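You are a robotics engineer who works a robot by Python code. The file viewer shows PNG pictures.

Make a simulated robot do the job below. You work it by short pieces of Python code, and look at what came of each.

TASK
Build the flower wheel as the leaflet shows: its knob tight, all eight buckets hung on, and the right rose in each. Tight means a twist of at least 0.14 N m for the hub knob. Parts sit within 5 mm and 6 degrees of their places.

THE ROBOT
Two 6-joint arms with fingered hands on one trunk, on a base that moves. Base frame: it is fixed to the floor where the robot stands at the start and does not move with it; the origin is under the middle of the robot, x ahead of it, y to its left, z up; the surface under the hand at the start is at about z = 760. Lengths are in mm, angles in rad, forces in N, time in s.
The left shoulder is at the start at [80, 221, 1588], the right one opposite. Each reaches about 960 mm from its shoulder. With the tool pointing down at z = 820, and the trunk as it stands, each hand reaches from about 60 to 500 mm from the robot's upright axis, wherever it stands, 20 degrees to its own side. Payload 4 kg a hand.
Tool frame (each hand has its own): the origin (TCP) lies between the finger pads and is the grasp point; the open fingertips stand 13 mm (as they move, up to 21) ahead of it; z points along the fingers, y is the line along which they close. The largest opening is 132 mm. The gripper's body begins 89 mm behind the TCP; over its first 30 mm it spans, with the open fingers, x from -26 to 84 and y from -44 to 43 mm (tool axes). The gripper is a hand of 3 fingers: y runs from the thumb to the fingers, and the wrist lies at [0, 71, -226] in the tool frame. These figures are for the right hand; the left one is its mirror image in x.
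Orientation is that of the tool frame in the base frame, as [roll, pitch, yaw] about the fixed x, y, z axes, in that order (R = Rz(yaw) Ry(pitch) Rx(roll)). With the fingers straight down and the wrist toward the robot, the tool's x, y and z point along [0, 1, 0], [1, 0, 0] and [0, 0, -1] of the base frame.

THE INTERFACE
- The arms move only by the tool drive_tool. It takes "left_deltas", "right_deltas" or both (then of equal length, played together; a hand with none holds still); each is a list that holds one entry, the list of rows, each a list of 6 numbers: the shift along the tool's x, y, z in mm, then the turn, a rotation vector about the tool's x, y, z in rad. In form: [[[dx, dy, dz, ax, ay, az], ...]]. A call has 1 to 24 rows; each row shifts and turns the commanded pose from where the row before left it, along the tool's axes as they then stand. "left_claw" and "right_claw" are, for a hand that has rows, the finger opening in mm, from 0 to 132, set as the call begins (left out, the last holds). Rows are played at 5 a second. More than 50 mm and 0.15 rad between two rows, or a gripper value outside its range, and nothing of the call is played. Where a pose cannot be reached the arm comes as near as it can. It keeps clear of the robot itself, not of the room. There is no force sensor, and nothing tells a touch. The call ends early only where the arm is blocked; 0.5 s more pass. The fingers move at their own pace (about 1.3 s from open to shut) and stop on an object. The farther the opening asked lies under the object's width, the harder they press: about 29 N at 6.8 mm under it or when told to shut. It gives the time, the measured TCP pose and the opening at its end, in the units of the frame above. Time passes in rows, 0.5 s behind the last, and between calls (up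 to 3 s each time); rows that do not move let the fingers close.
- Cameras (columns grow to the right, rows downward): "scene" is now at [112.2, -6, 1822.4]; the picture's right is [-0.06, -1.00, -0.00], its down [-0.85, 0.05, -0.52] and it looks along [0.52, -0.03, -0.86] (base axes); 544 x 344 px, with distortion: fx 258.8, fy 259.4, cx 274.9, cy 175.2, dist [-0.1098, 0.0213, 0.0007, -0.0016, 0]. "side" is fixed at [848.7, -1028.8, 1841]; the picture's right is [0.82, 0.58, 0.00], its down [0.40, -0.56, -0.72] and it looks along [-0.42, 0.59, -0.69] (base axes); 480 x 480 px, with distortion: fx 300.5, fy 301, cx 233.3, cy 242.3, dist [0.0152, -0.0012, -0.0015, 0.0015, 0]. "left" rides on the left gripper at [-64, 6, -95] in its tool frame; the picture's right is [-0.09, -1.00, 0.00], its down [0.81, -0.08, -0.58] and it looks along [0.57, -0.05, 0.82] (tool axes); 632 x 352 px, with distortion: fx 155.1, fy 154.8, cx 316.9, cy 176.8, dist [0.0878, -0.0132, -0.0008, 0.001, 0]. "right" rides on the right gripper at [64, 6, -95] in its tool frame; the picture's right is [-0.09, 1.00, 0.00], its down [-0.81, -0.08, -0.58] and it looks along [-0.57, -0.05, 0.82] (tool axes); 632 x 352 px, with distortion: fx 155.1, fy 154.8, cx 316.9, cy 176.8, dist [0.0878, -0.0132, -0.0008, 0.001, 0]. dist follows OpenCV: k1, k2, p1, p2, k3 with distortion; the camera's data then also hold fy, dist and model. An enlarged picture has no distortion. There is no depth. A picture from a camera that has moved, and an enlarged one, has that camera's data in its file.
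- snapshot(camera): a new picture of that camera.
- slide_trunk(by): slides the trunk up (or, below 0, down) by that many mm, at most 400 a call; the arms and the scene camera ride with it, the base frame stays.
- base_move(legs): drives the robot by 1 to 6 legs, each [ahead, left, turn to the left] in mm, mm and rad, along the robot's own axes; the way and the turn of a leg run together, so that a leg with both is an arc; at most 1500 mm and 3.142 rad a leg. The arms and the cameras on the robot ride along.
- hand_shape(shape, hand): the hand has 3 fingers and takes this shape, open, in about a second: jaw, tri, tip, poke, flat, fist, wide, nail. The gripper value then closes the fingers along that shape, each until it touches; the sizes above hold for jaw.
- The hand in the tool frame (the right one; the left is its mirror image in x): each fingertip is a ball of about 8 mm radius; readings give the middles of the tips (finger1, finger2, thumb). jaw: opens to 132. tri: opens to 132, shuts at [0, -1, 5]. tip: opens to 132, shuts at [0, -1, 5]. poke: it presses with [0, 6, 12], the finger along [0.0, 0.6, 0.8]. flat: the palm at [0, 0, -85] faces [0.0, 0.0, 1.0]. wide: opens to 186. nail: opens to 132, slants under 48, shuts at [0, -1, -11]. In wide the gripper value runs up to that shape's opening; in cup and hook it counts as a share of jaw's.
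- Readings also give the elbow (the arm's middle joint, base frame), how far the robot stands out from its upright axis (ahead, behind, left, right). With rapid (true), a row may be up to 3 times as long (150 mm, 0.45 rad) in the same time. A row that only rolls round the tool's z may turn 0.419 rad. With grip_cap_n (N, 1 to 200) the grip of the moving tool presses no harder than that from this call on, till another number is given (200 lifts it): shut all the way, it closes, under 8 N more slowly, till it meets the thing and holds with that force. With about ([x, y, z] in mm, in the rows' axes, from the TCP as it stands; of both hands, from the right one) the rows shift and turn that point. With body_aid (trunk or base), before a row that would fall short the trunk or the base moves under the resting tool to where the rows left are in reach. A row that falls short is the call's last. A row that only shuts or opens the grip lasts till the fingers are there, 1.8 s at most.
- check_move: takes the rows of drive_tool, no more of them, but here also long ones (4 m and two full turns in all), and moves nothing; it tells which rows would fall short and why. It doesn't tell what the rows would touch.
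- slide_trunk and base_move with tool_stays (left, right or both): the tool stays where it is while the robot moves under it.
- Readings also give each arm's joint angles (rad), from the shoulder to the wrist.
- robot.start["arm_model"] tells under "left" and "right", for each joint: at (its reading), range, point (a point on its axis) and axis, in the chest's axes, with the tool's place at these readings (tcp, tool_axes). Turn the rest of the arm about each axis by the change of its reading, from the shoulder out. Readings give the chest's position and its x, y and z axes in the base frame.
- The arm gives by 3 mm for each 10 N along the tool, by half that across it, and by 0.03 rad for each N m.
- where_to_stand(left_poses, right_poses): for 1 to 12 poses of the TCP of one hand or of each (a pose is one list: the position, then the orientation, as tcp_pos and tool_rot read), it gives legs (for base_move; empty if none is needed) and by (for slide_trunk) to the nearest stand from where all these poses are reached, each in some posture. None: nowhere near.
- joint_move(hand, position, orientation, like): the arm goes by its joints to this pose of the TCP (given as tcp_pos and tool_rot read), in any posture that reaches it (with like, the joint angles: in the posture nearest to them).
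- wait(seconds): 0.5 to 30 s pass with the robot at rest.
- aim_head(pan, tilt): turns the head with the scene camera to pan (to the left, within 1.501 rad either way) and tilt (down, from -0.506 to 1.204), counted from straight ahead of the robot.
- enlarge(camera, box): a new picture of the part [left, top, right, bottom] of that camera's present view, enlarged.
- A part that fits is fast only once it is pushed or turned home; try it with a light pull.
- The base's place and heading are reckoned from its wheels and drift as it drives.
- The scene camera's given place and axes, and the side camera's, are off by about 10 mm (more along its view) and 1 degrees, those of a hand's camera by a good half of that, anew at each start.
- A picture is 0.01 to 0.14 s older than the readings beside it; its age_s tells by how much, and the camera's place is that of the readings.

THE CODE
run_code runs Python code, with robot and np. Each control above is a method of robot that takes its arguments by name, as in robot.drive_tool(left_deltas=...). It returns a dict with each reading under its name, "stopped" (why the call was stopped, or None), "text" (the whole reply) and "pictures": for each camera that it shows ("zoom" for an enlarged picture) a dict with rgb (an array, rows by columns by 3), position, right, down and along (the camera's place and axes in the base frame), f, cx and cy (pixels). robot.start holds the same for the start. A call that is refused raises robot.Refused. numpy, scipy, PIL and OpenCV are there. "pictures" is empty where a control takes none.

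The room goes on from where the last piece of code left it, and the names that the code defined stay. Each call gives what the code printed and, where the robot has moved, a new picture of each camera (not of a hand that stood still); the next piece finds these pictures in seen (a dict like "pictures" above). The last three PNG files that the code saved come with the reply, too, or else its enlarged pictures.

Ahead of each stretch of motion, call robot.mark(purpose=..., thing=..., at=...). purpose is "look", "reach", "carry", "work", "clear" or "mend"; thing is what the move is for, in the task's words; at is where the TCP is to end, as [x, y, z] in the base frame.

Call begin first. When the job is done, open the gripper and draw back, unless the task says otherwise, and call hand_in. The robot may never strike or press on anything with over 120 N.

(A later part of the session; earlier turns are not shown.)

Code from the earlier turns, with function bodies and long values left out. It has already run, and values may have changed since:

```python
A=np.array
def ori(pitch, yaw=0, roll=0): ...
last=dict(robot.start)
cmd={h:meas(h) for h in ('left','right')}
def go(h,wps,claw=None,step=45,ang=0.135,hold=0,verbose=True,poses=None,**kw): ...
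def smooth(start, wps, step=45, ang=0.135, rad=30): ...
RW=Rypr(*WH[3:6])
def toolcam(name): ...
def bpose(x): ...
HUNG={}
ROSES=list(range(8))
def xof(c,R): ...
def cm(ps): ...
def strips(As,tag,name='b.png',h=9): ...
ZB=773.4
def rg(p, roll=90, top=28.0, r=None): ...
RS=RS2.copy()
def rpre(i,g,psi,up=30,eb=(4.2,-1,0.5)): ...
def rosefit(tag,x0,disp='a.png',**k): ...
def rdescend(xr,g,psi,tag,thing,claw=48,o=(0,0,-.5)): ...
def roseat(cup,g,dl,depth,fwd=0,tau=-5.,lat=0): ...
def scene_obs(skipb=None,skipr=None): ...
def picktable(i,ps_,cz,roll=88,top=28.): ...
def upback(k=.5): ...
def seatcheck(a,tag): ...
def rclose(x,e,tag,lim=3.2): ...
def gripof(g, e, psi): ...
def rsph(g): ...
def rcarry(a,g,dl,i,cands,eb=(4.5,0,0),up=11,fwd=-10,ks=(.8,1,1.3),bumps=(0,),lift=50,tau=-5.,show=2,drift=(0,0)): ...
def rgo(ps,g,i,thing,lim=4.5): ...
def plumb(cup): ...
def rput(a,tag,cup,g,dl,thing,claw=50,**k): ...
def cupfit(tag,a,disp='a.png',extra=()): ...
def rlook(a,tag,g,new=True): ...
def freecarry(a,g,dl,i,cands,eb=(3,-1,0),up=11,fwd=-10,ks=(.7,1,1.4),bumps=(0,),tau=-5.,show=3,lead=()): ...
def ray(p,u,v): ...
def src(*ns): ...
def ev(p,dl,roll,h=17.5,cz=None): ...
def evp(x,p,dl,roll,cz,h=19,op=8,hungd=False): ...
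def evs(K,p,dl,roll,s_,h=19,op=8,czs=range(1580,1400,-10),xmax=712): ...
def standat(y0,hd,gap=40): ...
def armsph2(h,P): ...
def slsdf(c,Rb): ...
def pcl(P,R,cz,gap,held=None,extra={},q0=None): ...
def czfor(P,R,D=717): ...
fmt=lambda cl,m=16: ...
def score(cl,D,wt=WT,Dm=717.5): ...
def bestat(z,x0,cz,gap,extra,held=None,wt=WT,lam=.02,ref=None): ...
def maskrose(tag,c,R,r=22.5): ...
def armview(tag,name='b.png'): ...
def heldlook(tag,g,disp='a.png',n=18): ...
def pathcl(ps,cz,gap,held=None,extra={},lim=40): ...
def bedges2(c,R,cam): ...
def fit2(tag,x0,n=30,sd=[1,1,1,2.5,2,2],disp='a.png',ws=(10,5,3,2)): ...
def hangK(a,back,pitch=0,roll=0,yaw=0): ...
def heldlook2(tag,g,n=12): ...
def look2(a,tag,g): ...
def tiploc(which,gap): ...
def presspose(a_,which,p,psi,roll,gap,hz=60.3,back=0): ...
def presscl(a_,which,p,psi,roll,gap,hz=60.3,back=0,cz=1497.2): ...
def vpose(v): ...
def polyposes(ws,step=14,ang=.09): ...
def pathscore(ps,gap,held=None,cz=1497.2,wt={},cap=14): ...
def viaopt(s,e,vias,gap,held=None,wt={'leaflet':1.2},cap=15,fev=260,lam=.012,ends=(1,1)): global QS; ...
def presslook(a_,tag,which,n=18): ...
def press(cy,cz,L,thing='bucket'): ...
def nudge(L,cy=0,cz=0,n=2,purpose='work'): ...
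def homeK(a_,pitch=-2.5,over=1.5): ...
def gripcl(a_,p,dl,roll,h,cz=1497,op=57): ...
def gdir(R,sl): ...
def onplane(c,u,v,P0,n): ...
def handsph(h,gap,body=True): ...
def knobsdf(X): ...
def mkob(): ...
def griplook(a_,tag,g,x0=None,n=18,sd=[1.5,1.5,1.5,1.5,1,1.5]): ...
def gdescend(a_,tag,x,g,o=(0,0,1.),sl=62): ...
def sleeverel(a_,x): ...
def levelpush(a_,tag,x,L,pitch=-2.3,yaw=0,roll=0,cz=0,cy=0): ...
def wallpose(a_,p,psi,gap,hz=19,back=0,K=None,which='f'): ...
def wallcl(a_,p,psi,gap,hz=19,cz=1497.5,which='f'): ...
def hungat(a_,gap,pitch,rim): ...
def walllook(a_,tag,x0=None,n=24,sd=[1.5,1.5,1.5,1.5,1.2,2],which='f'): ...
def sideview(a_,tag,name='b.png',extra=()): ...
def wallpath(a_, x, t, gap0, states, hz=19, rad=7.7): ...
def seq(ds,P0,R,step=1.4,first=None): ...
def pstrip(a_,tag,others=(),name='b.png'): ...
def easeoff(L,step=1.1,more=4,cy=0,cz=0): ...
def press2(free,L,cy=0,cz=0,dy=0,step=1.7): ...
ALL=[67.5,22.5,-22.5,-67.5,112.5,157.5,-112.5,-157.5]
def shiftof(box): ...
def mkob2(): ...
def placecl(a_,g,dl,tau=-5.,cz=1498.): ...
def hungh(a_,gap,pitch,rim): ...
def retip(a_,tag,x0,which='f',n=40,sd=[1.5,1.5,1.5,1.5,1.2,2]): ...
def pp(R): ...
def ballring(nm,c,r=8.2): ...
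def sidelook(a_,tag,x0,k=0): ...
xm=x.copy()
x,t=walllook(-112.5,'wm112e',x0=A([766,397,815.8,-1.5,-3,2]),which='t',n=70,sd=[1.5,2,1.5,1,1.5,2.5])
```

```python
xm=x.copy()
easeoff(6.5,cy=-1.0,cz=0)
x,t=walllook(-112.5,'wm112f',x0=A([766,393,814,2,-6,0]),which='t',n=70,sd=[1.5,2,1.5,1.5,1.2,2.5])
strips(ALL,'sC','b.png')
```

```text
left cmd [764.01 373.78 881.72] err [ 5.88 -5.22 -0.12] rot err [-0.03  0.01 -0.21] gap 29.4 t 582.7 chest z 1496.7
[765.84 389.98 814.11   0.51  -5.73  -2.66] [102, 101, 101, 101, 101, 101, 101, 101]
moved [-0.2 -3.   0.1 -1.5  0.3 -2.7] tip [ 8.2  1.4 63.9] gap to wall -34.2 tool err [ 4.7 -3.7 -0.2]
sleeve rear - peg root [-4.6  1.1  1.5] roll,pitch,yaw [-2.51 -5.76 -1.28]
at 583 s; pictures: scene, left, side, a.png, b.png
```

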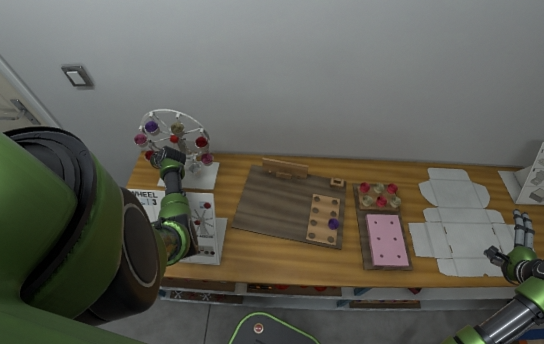

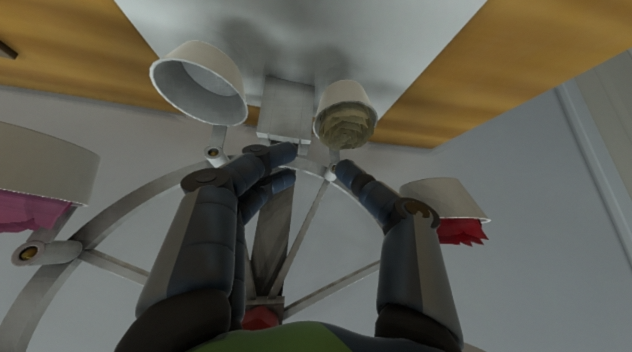

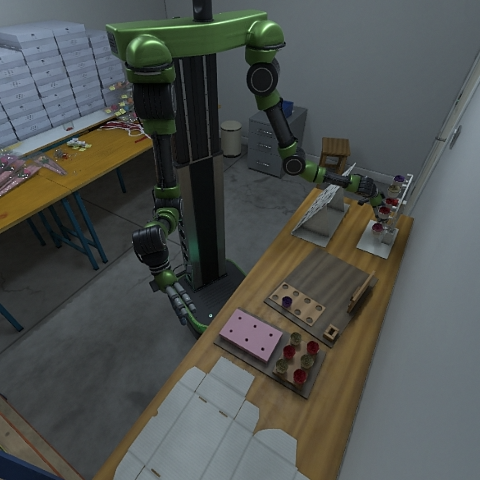

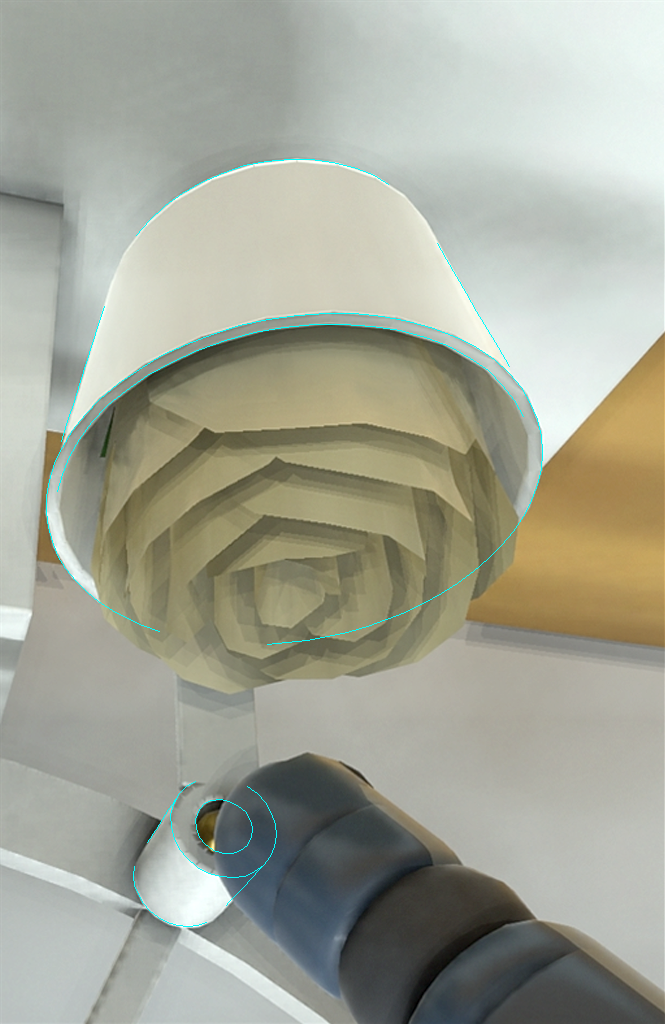

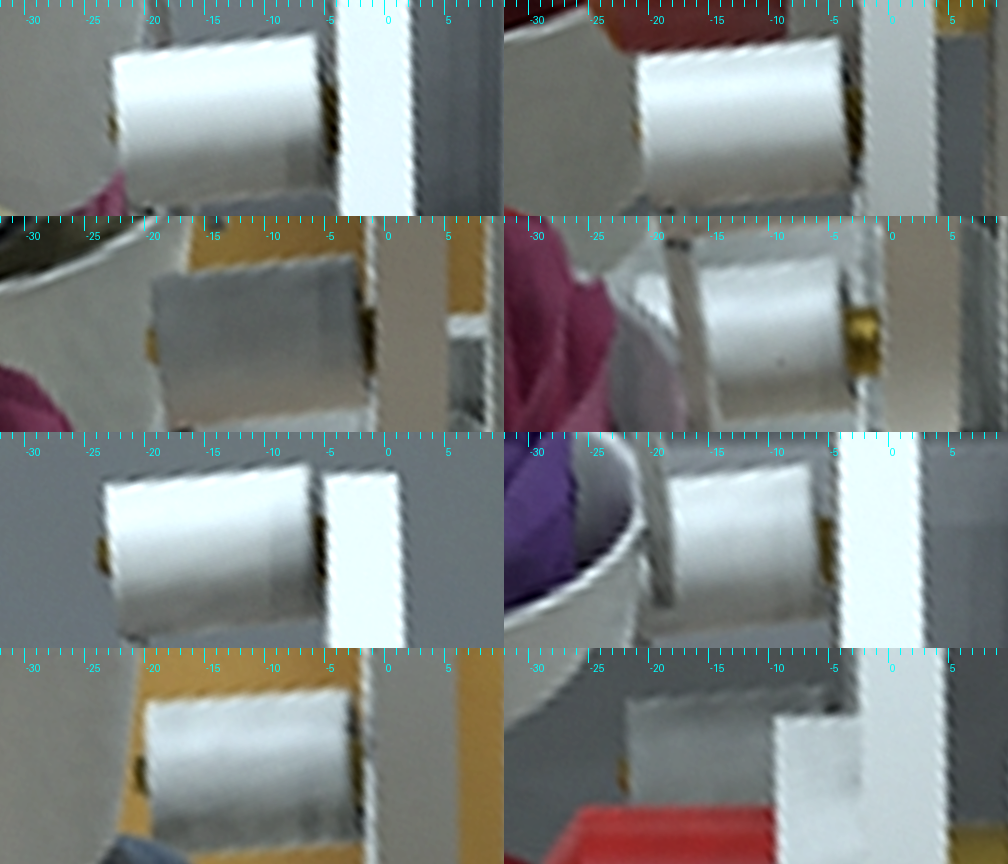

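```python
HUNG[-112.5]=bpose(x)
x,t=walllook(-67.5,'wm67_0',which='f',n=50,sd=[1.5,2,1.5,1.5,1.2,2.5]);HUNG[-67.5]=bpose(x);mkob2()
Pt,Rt=toolcam('wm67_0')
for p,psi in[(56,0),(60,0),(56,5),(58,-4)]:
    Pp,Rp=presspose(-67.5,'f',p,psi,90,30,64.5,6)
    ps=smooth((Pt,Rt),[(Pt+RW@A([-12,-10,3]),Rt),(Pp+RW@A([-5,8,2]),Rp),(Pp,Rp)],step=20,rad=10)
    print(p,psi,Pp.round(1),len(ps),pathcl(polyposes([(Pt,Rt)]+ps,3,.04),1497,30,lim=22))
```

```text
[769.04 289.18 813.55   1.18  -6.75  -3.35] [140, 140, 139, 138, 138, 137, 136, 135]
moved [-0.1 -3.5  0.4 -0.1 -0.4 -3.9] tip [25.4 54.9 72.5] gap to wall 16.0 tool err [ 4.7 -3.7 -0.2]
sleeve rear - peg root [-5.4  0.8  1.5] roll,pitch,yaw [-3.13 -6.82 -0.67]
56 0 [759.1 316.3 876.9] 4 ({'leaflet': (12.3, 14), 'wheel': (9.7, 20), 'h-67.5': (6.6, 20), 'h-22.5': (19.6, 20), 'h-157.5': (19.9, 0), 'h-112.5': (10.6, 0)}, 658, np.float64(0.0), array([-0.77, -0.76]))
60 0 [759.  316.3 877.8] 4 ({'leaflet': (14.7, 4), 'wheel': (9.7, 20), 'h-67.5': (6.6, 20), 'h-22.5': (18.9, 20), 'h-157.5': (19.9, 0), 'h-112.5': (10.6, 0)}, 658, np.float64(0.0), array([-0.84, -0.76]))
56 5 [757.1 315.1 876.9] 4 ({'leaflet': (13.2, 11), 'wheel': (9.7, 22), 'h-67.5': (6.6, 22), 'h-22.5': (17.0, 22), 'h-157.5': (19.5, 0), 'h-112.5': (10.3, 0)}, 659, np.float64(0.0), array([-0.85, -0.76]))
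58 -4 [760.7 317.1 877.3] 4 ({'leaflet': (14.1, 4), 'wheel': (9.7, 19), 'h-67.5': (6.6, 19), 'h-22.5': (21.1, 19), 'h-157.5': (19.8, 0), 'h-112.5': (10.5, 0)}, 658, np.float64(0.0), array([-0.77, -0.75]))
at 583 s; pictures: a.png
```

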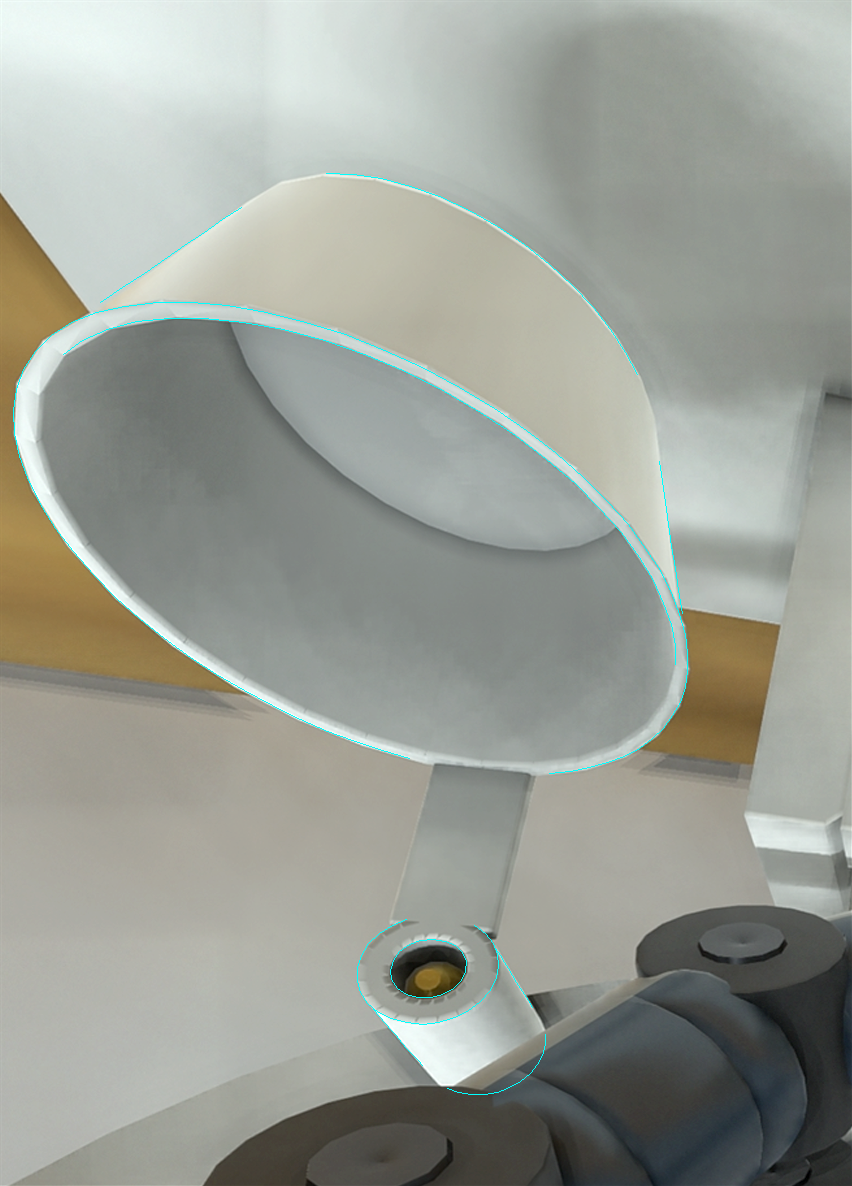

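```python
xm=x.copy();Pp,Rp=presspose(-67.5,'f',60,-1,90,30,64.5,6)
ps=smooth((Pt,Rt),[(Pt+RW@A([-11,-12,4]),ori(55,6,90)),(Pp+RW@A([-5,8,2]),Rp),(Pp,Rp)],step=18,rad=10)
r=pathcl(polyposes([(Pt,Rt)]+ps,3,.04),1497,30,lim=22);print(len(ps),r);assert r[0].get('leaflet',(99,))[0]>14 and min(v[0] for v in r[0].values())>6
eb=A([4.8,-2.6,-0.8]);ps=[(P-eb,R) for P,R in ps];assert 'every row' in cm(ps)
robot.mark(purpose='reach',thing='bucket',at=[float(v) for v in ps[-1][0]]);go('left',None,poses=ps)
x,t=walllook(-67.5,'wm67a',which='f',n=50)
pstrip(-67.5,'pm67a',others=(-22.5,157.5))
```

```text
4 ({'leaflet': (19.5, 0), 'wheel': (9.7, 19), 'h-67.5': (6.6, 19), 'h-22.5': (19.3, 19), 'h-157.5': (19.5, 0), 'h-112.5': (10.2, 0)}, 658, np.float64(0.0), array([-0.83, -0.76]))
every row is in reach
left fingertips at the last pose, as now bent (base frame): [[749.0, 297.0, 867.0], [770.0, 296.0, 879.0], [760.0, 343.0, 874.0]]
left cmd [754.59 319.08 878.57] err [ 7.61 -5.68  0.63] rot err [-0.08 -0.19 -0.09] gap 29.4 t 584.7 chest z 1496.7
[769.74 289.9  813.36   1.37  -6.86  -3.35] [99, 98, 97, 96, 96, 96, 96, 96]
moved [ 0.7  0.7 -0.2  0.2 -0.1 -0. ] tip [10.9 -2.7 66.7] gap to wall -31.9 tool err [ 5.3 -4.   0.5]
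sleeve rear - peg root [-4.8  1.6  1.4] roll,pitch,yaw [-3.12 -6.92 -0.49]
at 585 s; pictures: scene, left, side, a.png, b.png
```

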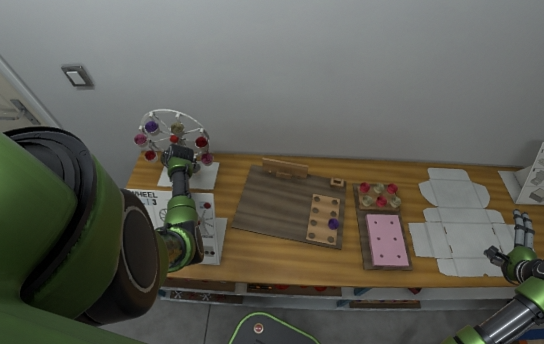

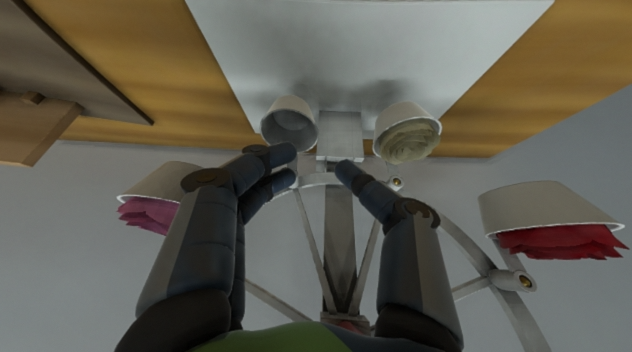

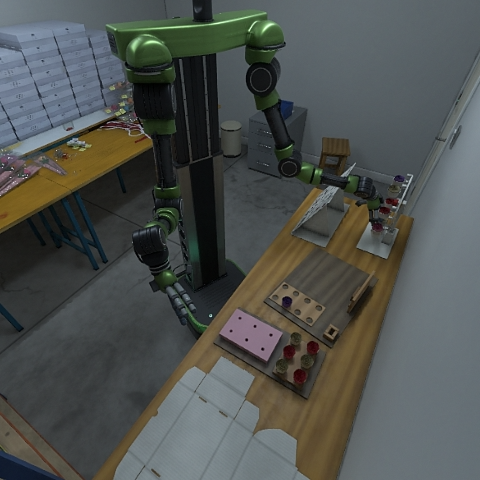

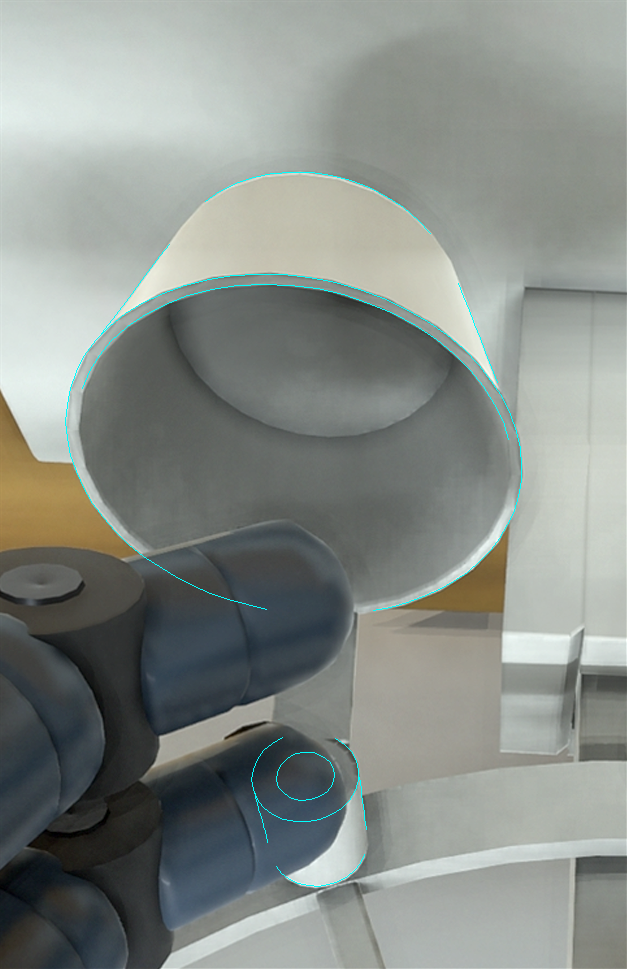

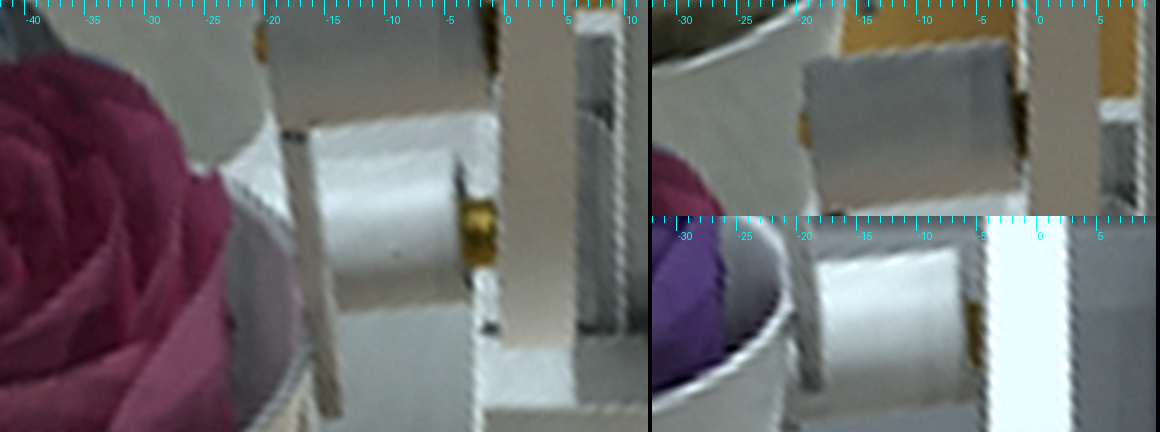

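```python
xm=x.copy();HUNG[-67.5]=bpose(x)
press2(6.3,10.6,cy=1.6,cz=0,dy=-0.4)
x,t=walllook(-67.5,'wm67b',x0=xm+A([1,0,0.8,0,2.5,0]),which='f',n=70,sd=[1.5,2,1.5,1.5,1.8,2.5])
pstrip(-67.5,'pm67b',others=(-22.5,157.5))
```

```text
left cmd [765.15 320.59 878.58] err [ 4.17 -3.52 -1.48] rot err [-0.13 -0.02 -0.17] gap 29.4 t 586.0 chest z 1496.7
[769.45 294.98 815.09   3.43  -5.18   0.59] [89, 88, 88, 88, 87, 87, 87, 87]
moved [-1.3  5.1  0.9  2.1 -0.8  3.9] tip [17.8 -0.9 63.3] gap to wall -24.5 tool err [ 3.7 -2.5 -0.8]
sleeve rear - peg root [-3.2  4.3  2.2] roll,pitch,yaw [ 0.86 -5.14  1.79]
at 587 s; pictures: scene, left, side, a.png, b.png
```

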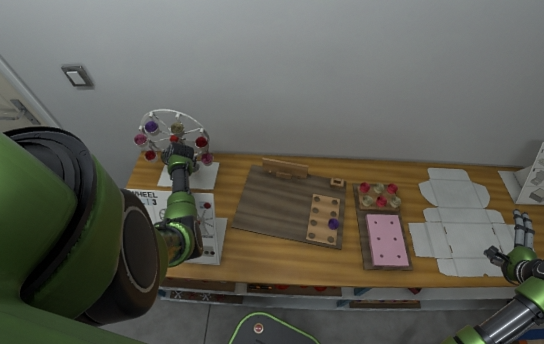

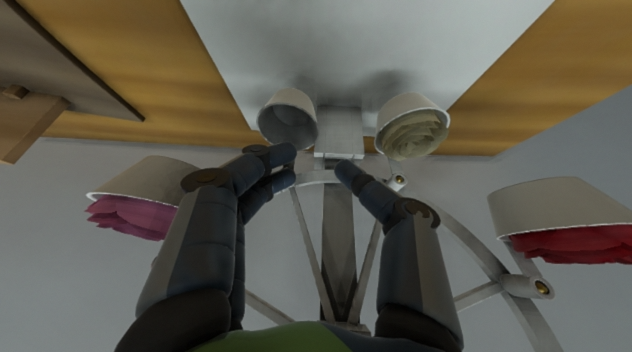

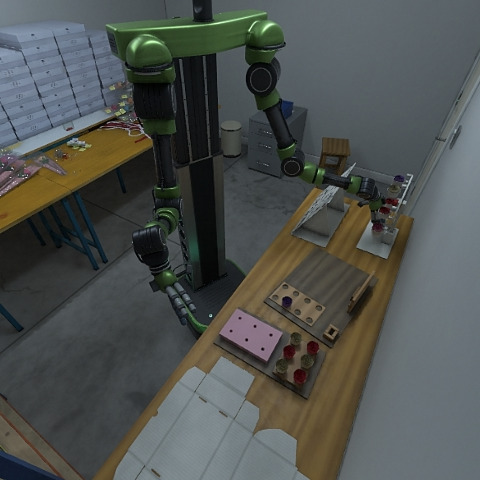

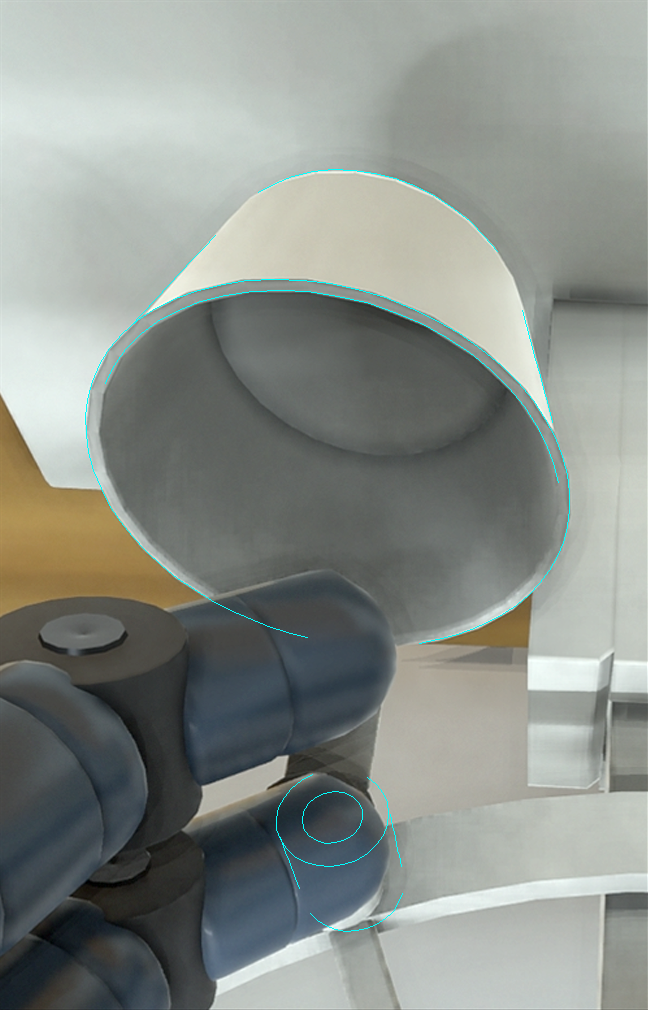

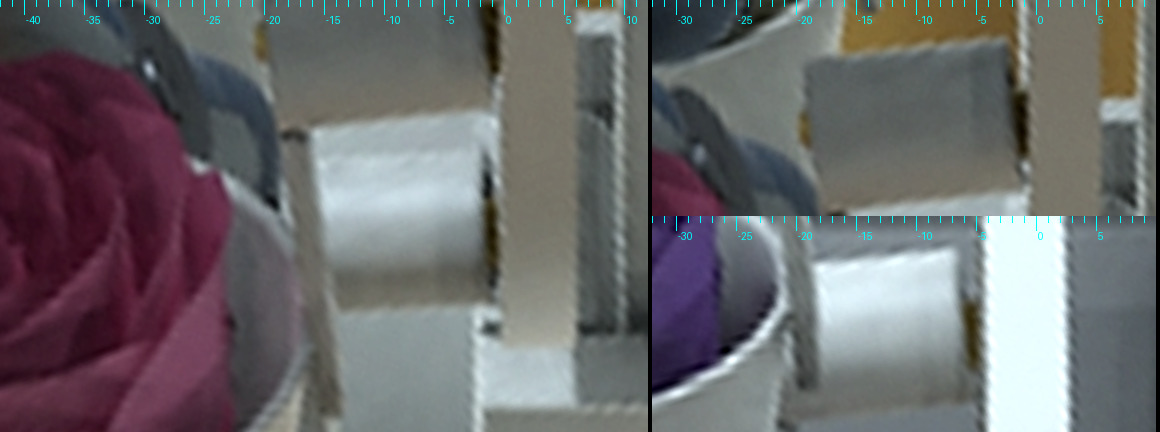

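```python
xm=x.copy();P,R=cmd['left']
ps=[(P+RW@A(v),R) for v in([1.0,0.1,0],[1.1,0.1,0],[0,0.4,0],[-1.2,0.7,0],[-3,0.8,0.2],[-7,0.8,1])]
robot.mark(purpose='work',thing='bucket',at=[float(v) for v in ps[1][0]]);go('left',None,poses=ps)
x,t=walllook(-67.5,'wm67c',x0=A([770.5,293.5,814,0.5,-5.8,0]),which='f',n=70,sd=[1.5,2,1.5,1.2,1.2,2.5])
strips(ALL,'sD','b.png')
```

```text
left cmd [758.13 321.18 879.57] err [ 6.79 -3.9  -2.17] rot err [-0.08 -0.14  0.03] gap 29.8 t 588.2 chest z 1496.7
[770.46 292.47 814.01  -4.22  -5.61   0.17] [91, 91, 89, 88, 88, 87, 87, 87]
moved [-0.  -1.   0.  -4.7  0.2  0.2] tip [11.7  2.4 65.5] gap to wall -31.0 tool err [ 5.  -3.  -1.2]
sleeve rear - peg root [-2.9 -2.7  1.3] roll,pitch,yaw [ 0.09 -5.6  -5.87]
at 588 s; pictures: scene, left, side, a.png, b.png
```

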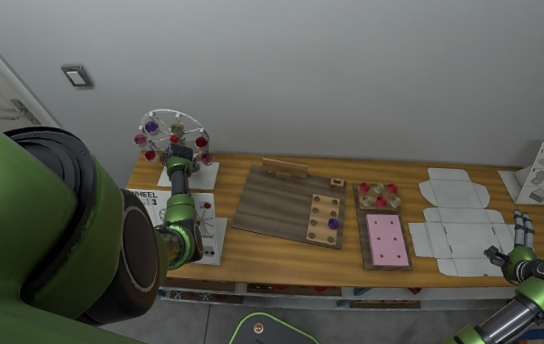

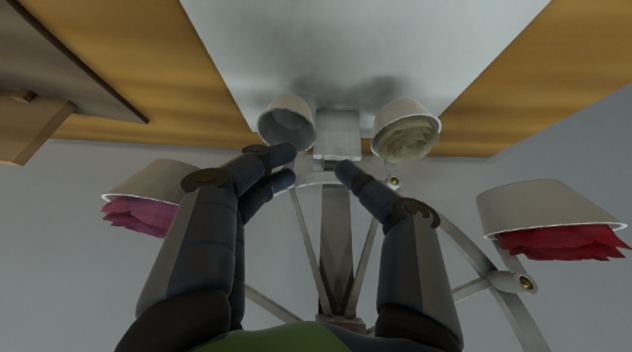

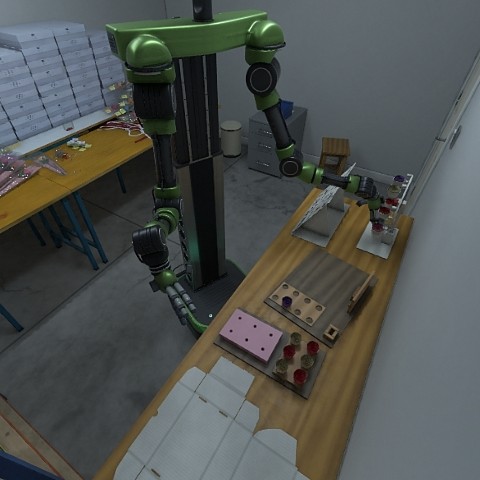

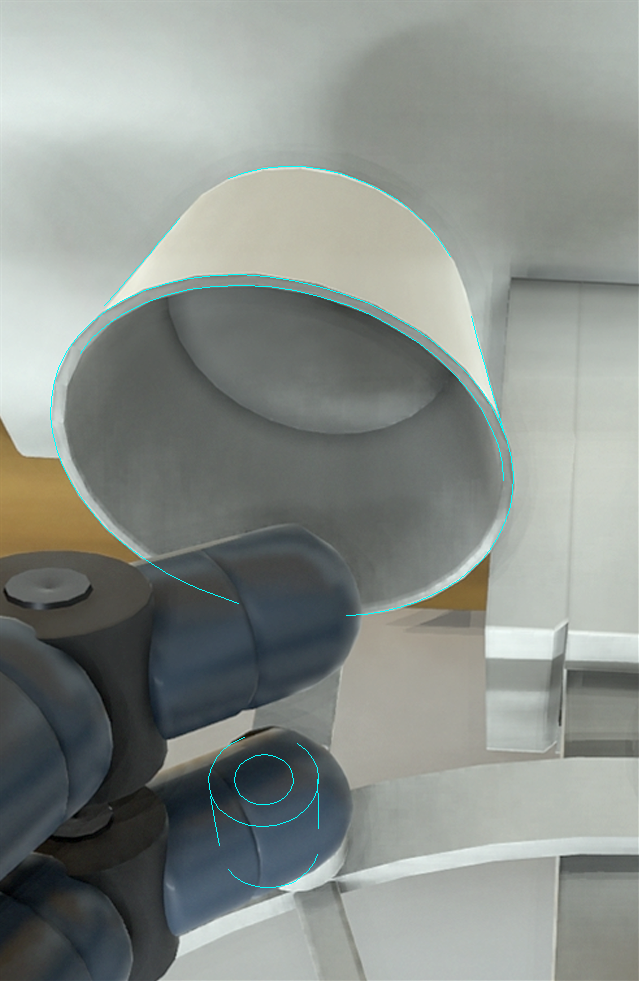

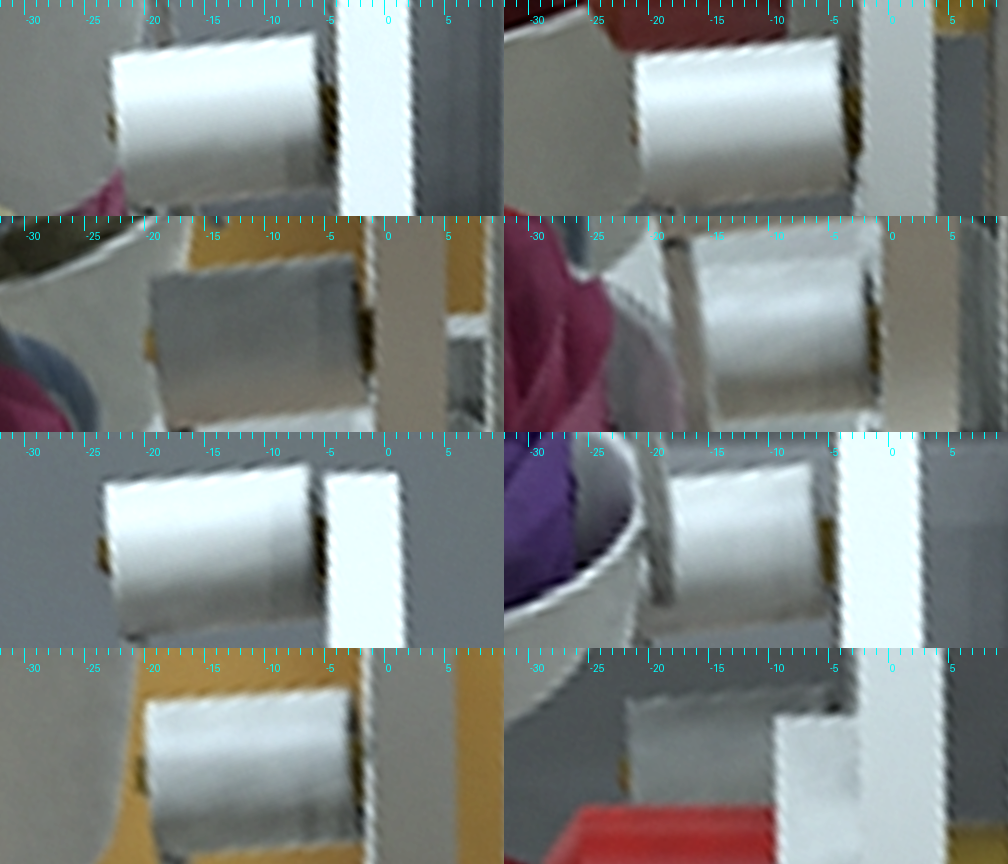

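```python
x[3]=1.0;HUNG[-67.5]=bpose(x);mkob2()
for p in(62,66,70,74):
    g_,gg,hh_=rg(p,88,28.5);print(p,hh_.round(1))
    for dl in(-45,-35,-25,-15,-5):
        print('   ',dl,placecl(-67.5,g_,dl,-6))
picktable(3,[66,70,74],1497.2,88,28.5)
```

```text
62 [17.2 28.5 22.8]
    -45 (np.float64(6.5), {'leaflet': 1, 'wheel': 11, 'post': 24, 'knob': 24, 'h-22.5': 22}, 647, np.float64(-0.55))
    -35 (np.float64(6.5), {'leaflet': -2, 'wheel': 16, 'h-22.5': 17}, 638, np.float64(-0.54))
    -25 (np.float64(6.5), {'leaflet': -3, 'wheel': 21, 'h-22.5': 11}, 632, np.float64(-0.58))
    -15 (np.float64(6.5), {'leaflet': -1, 'h-22.5': 5}, 629, np.float64(-0.67))
    -5 (np.float64(6.5), {'leaflet': 3, 'h-22.5': -1}, 629, np.float64(-0.79))
66 [18.7 28.5 23.7]
    -45 (np.float64(8.0), {'leaflet': 11, 'wheel': 11, 'post': 23, 'knob': 18, 'h-22.5': 22}, 644, np.float64(-0.59))
    -35 (np.float64(8.0), {'leaflet': 8, 'wheel': 16, 'h-22.5': 16}, 637, np.float64(-0.59))
    -25 (np.float64(8.0), {'leaflet': 8, 'wheel': 21, 'h-22.5': 10}, 632, np.float64(-0.65))
    -15 (np.float64(8.0), {'leaflet': 11, 'h-22.5': 4}, 631, np.float64(-0.74))
    -5 (np.float64(8.0), {'leaflet': 17, 'h-22.5': -3}, 632, np.float64(-0.87))
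70 [20.3 28.5 24.7]
    -45 (np.float64(9.5), {'leaflet': 20, 'wheel': 11, 'post': 22, 'knob': 13, 'h-22.5': 21, 'h67.5': 23}, 642, np.float64(-0.62))
    -35 (np.float64(9.5), {'leaflet': 19, 'wheel': 16, 'knob': 20, 'h-22.5': 14}, 637, np.float64(-0.65))
    -25 (np.float64(9.5), {'leaflet': 20, 'wheel': 21, 'h-22.5': 8}, 634, np.float64(-0.72))
    -15 (np.float64(9.5), {'h-22.5': 1}, 634, np.float64(-0.82))
    -5 (np.float64(9.5), {'h-22.5': -6}, 637, np.float64(-0.93))
74 [21.9 28.5 25.6]
    -45 (np.float64(11.5), {'wheel': 10, 'post': 21, 'knob': 8, 'h-22.5': 19, 'h67.5': 17}, 641, np.float64(-0.66))
    -35 (np.float64(11.5), {'wheel': 15, 'knob': 15, 'h-22.5': 12, 'h67.5': 18}, 638, np.float64(-0.7))
    -25 (np.float64(11.5), {'wheel': 21, 'knob': 21, 'h-22.5': 5, 'h67.5': 18}, 637, np.float64(-0.78))
    -15 (np.float64(11.5), {'knob': 24, 'h-22.5': -2, 'h67.5': 19}, 639, np.float64(-0.88))
    -5 (np.float64(11.0), {'h-22.5': -8, 'h22.5': 22, 'h67.5': 20}, 642, np.float64(-1.0))
66 -70:r935,e653,q-0.86 -63:r935,e656,q-0.95 -56:r935,e660,q-1.05 -49:r935,e666,q-1.15 -42:r935,e672,q-1.24 -35:r935,e680,q-1.33 -28:r935,e688,q-1.41 -21:r935,e698,q-1.49 -14:r935,e707,q-1.55
70 -70:r935,e658,q-0.93 -63:r935,e661,q-1.02 -56:r935,e666,q-1.11 -49:r935,e671,q-1.20 -42:r935,e678,q-1.29 -35:r935,e685,q-1.37 -28:r935,e693,q-1.44 -21:r935,e702,q-1.51 -14:r935,e711,q-1.57
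74 -70:r935,e663,q-0.99 -63:r935,e667,q-1.08 -56:r935,e672,q-1.16 -49:r935,e678,q-1.25 -42:r935,e684,q-1.33 -35:r935,e692,q-1.40 -28:r935,e699,q-1.47 -21:r935,e708,q-1.53
at 588 s; pictures: none, as the robot has not moved
```

```python
gR,gg,hh_=rg(70,88,28.5);PSI=-45
PRE=rpre(3,gR,PSI,30,eb=(0,0,0));Pt,Rt=toolcam('wm67c');S0=(Pt,Rt);ABV=(PRE[0]+A([-2,10,34.]),PRE[1])
ws=viaopt(S0,ABV,[[722,322,905,67,-8,90],[700,230,935,68,-20,89],[690,50,940,68,-30,88]],49,fev=420,cap=20)
```

```text
[[732.0, 316.0, 893.0, 68.0, -14.0, 95.0], [700.0, 238.0, 922.0, 68.0, -20.0, 95.0], [688.0, 67.0, 924.0, 69.0, -24.0, 96.0]] ({'wheel': (15.1, 0), 'h-67.5': (14.2, 0), 'h-22.5': (17.9, 0)}, 642, np.float64(0.0), array([-1.34, -0.81]))
at 588 s; pictures: none, as the robot has not moved
```

```python
wr=[(Pt+RW@A([-9,0,4]),ori(62,-3,90))]+[vpose(v) for v in [[730,314,897,68,-13,91],[700,238,925,68,-20,91],[688,60,926,69,-27,90]]]+[ABV,PRE]
ps=[wr[0]]+smooth(wr[0],wr[1:],step=45,rad=25)
r=pathcl(polyposes([S0]+ps,5,.05),1497,49,lim=45);print(len(ps),r)
assert r[0].get('leaflet',(99,))[0]>15 and r[0].get('h-22.5',(99,))[0]>12
eb=A([4.5,-2.2,-0.5]);pc=[(P-eb,R) for P,R in ps];assert 'every row' in cm(pc[:24])
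robot.mark(purpose='reach',thing='purple rose',at=[float(v) for v in pc[-1][0]]);go('left',None,poses=pc,claw=49)
xr=rosefit('r3p',A([*RS[3],ZB,0,0]));print(xr)
```

```text
18 ({'leaflet': (27.1, 58), 'wheel': (13.2, 0), 'knob': (34.5, 0), 'h-67.5': (12.2, 0), 'h-22.5': (17.5, 0), 'h22.5': (37.7, 39), 'h67.5': (30.0, 6), 'h-112.5': (20.1, 0), 'roses': (5.9, 144)}, 654, np.float64(0.0), array([-1.34, -0.84]))
every row is in reach
left fingertips at the last pose, as now bent (base frame): [[572.0, -309.0, 822.0], [588.0, -325.0, 831.0], [611.0, -283.0, 827.0]]
left cmd [ 587.45 -298.93  832.21] err [ 9.08 -3.93 -4.41] rot err [-0.04 -0.29 -0.1 ] gap 48.5 t 593.0 chest z 1497.3
rose [ 594.6 -303.9  775.2    0.    -0. ] spread [0.7 0.9 0.7] med 1.41
[ 594.6  -303.88  775.18    0.     -0.  ]
at 593 s; pictures: scene, left, side, a.png
```

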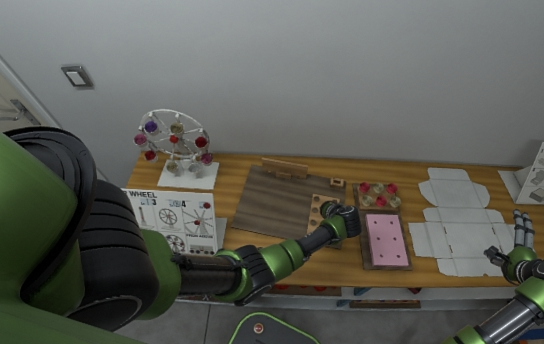

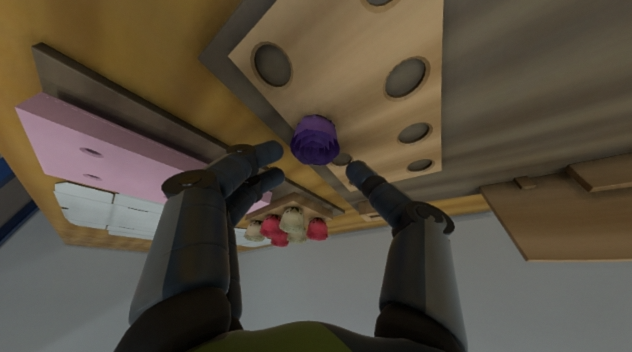

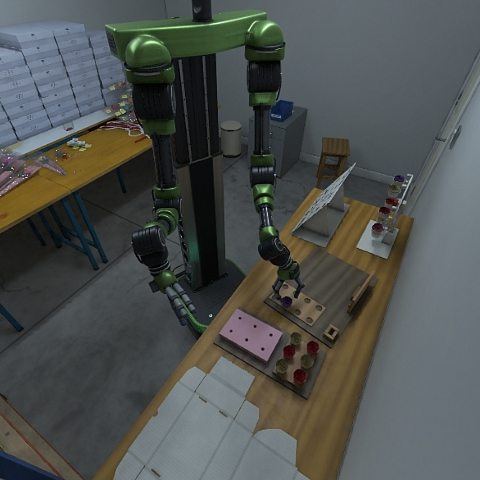

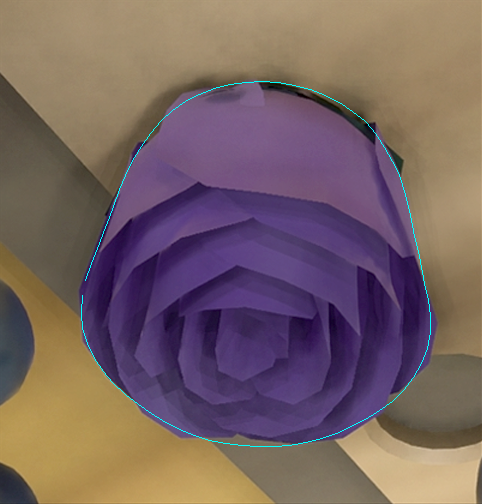

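```python
x,e=rdescend(xr,gR,PSI,'r3p','purple rose',claw=49,o=(0,0,0.0))
```

```text
left cmd [ 587.63 -298.94  806.59] err [ 7.4  -3.51 -2.29] rot err [-0.04 -0.29 -0.1 ] gap 48.5 t 594.3 chest z 1497.3
rose [ 594.5 -304.5  775.6    0.    -0. ] spread [1.7 0.9 1.2] med 1.51
tool-ideal (fwd,left,up) [-1.2  0.2  0.1]
at 594 s; pictures: scene, left, side, b.png
```

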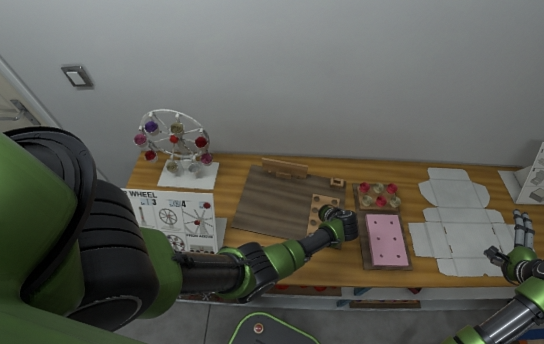

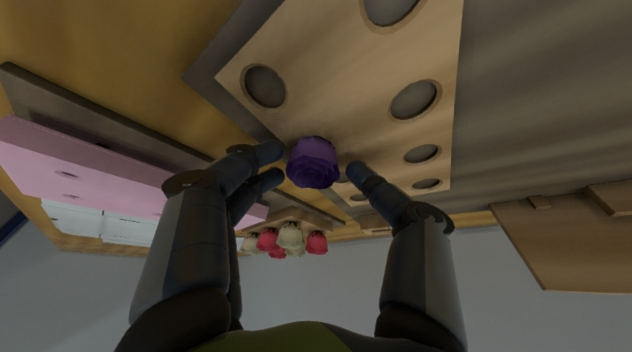

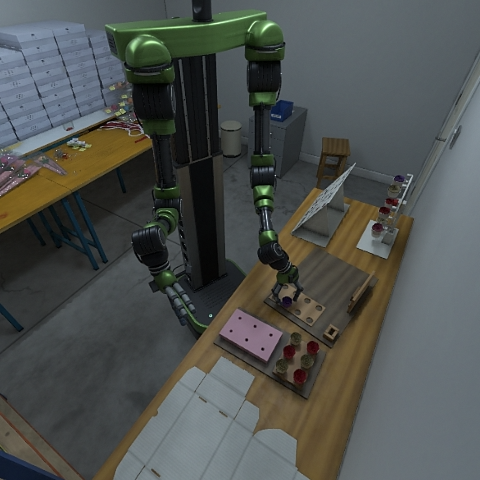

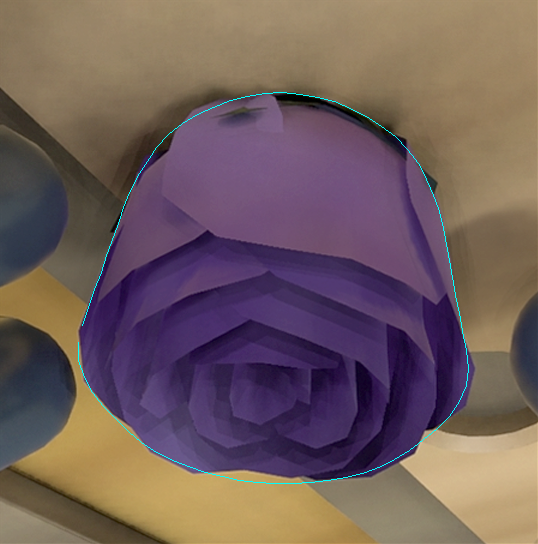

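```python
rclose(x,e,'r3c');gk=gripof(gR,e,PSI)
ROSES.remove(3);mkob2();dl=-36;tau=-6
print(placecl(-67.5,gk,dl,tau))
END=roseat(HUNG[-67.5],gk,dl,-11,-10,tau);print(END[0],pp(END[1]))
Pn,Rn=toolcam('r3c');S1=(Pn+[0,0,50],Rn);HR=rsph(gk)
ws=viaopt(S1,END,[[688,60,930,69,-30,88],[700,230,925,68,-28,89],[725,295,897,66,-32,90]],38,held=HR,fev=450,cap=20)
```

```text
left cmd [ 587.63 -298.94  806.59] err [ 7.5  -3.41 -2.39] rot err [-0.04 -0.29 -0.1 ] gap 36.9 t 595.4 chest z 1497.3
[[-11.7, 27.4, 4.0], [12.1, 28.3, 5.4], [-0.4, -26.2, 4.2]]
grip [-2.8  1.5 28.9] ring r 28.3 tip heights [21.4 28.3 24.5]
(np.float64(9.5), {'leaflet': 19, 'wheel': 16, 'knob': 20, 'h-22.5': 16}, 637, np.float64(-0.64))
[752.13 294.88 880.71] [ 64.9 -26.6  96.3]
[[674.0, 60.0, 920.0, 70.0, -33.0, 94.0], [694.0, 232.0, 929.0, 69.0, -32.0, 94.0], [727.0, 286.0, 907.0, 67.0, -31.0, 94.0]] ({'h-22.5': (19.0, 82), 'Hwheel': (18.2, 82), 'Hh-67.5': (11.8, 82), 'Hh-22.5': (19.9, 74)}, 635, np.float64(0.0), array([-1.31, -0.68]))
at 595 s; pictures: scene, left, side, a.png
```

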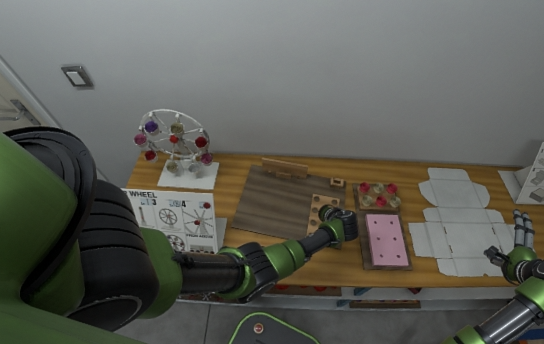

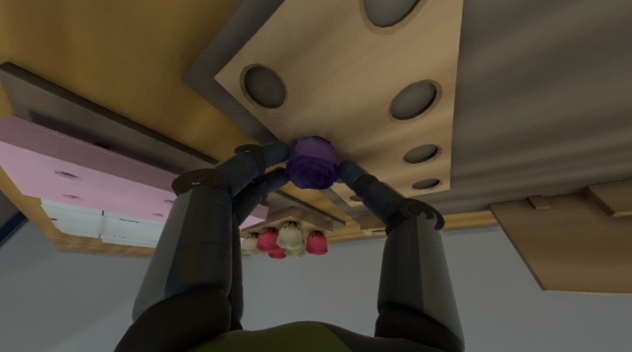

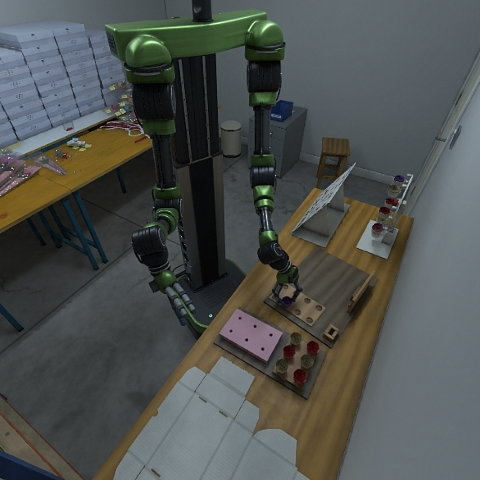

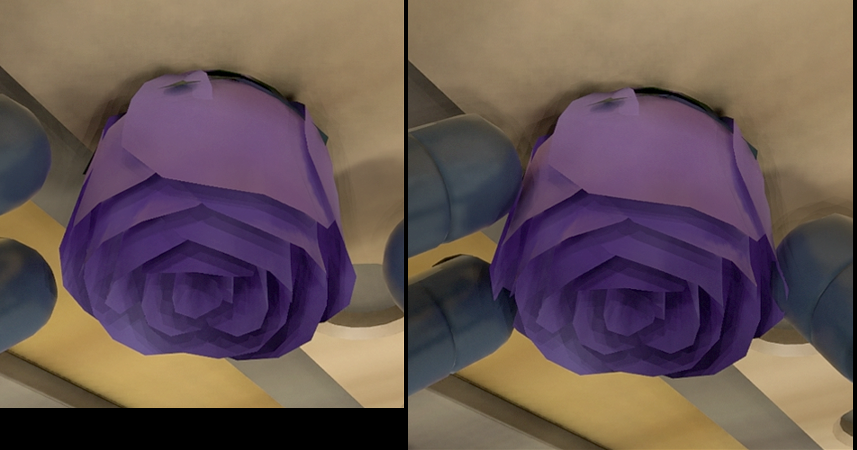

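```python
e0=Pn-cmd['left'][0];eb=A([5.0,-2.6,-0.6])
wr=[(Pn+[0,0,55],Rn)]+[vpose(v) for v in [[680,60,924,70,-33,92],[694,236,927,69,-32,94],[722,293,905,67,-30,95]]]+[END]
ps=[(Pn+[0,0,8],Rn),(Pn+[0,0,24],Rn)]+smooth((Pn+[0,0,24],Rn),wr,step=42,rad=25)
ps=ps[:-1]+[((ps[-2][0]+2.5*ps[-1][0])/3.5,ps[-1][1]),ps[-1]]
r=pathcl(polyposes([ps[0]]+ps[1:],6,.06),1497.2,38,held=HR,lim=35);print(len(ps),r)
assert r[0].get('leaflet',(99,))[0]>17 and r[0].get('Hh-22.5',(99,))[0]>14 and r[0].get('h-22.5',(99,))[0]>13
N=len(ps);pc=[(P-(e0+(eb-e0)*min(1,max(0,(i-1)/(N*.6)))),R) for i,(P,R) in enumerate(ps)]
assert 'every row' in cm(pc[:24])
robot.mark(purpose='carry',thing='purple rose',at=[float(v) for v in pc[-1][0]]);go('left',None,poses=pc)
cup,gk2=rlook(-67.5,'r3a',gk);print(gk2[0],last['left_fingertips'])
x=fit2('r3a',xof(*HUNG[-67.5]),n=50,sd=[1.5,1.5,1.5,1.0,1.2,2]);sleeverel(-67.5,x)
cc,Rcc=bpose(x);Pt,Rt=toolcam('r3a');Rr=Rt@gk2[1].T;cr=Pt-Rr@gk2[0];print('rose bottom rel rim',(Rcc.T@(cr-cc)-[0,0,28.3]).round(1))
```

```text
20 ({'leaflet': (25.9, 120), 'wheel': (23.4, 120), 'knob': (27.4, 120), 'h-67.5': (20.3, 120), 'h-22.5': (18.2, 120), 'h22.5': (33.6, 92), 'h67.5': (24.5, 119), 'board': (33.4, 0), 'Hwheel': (12.8, 120), 'Hh-67.5': (6.0, 120), 'Hh-22.5': (23.4, 103), 'Hboard': (16.5, 0)}, 665, np.float64(0.0), array([-1.32, -0.65]))
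every row is in reach
left fingertips at the last pose, as now bent (base frame): [[729.0, 280.0, 869.0], [747.0, 267.0, 879.0], [766.0, 319.0, 877.0]]
left cmd [747.13 297.48 881.31] err [ 4.07 -4.43 -2.01] rot err [-0.16  0.04 -0.1 ] gap 36.3 t 600.5 chest z 1497.0
cup - nominal [(73, [-0.6, 0.2, 0.2]), (73, [-0.6, 0.2, 0.2]), (73, [-0.6, 0.2, 0.2]), (73, [-0.6, 0.2, 0.2])]
rose image shift [-0.7  0.5  1.2] rose bottom rel. to rim centre [-11.5  -0.2  11.1]
[-2.34  1.5  28.08] [[-11.7, 27.4, 4.0], [12.1, 28.3, 5.4], [-0.4, -26.2, 4.2]]
[770.   292.58 814.1    0.86  -5.69  -0.13] [98, 98, 98, 97, 97, 97, 96, 96]
sleeve rear - peg root [-3.3  0.9  1.5] roll,pitch,yaw [ 0.04 -5.68 -0.8 ]
rose bottom rel rim [-11.6  -0.2  11.2]
at 600 s; pictures: scene, left, side, b.png, a.png
```

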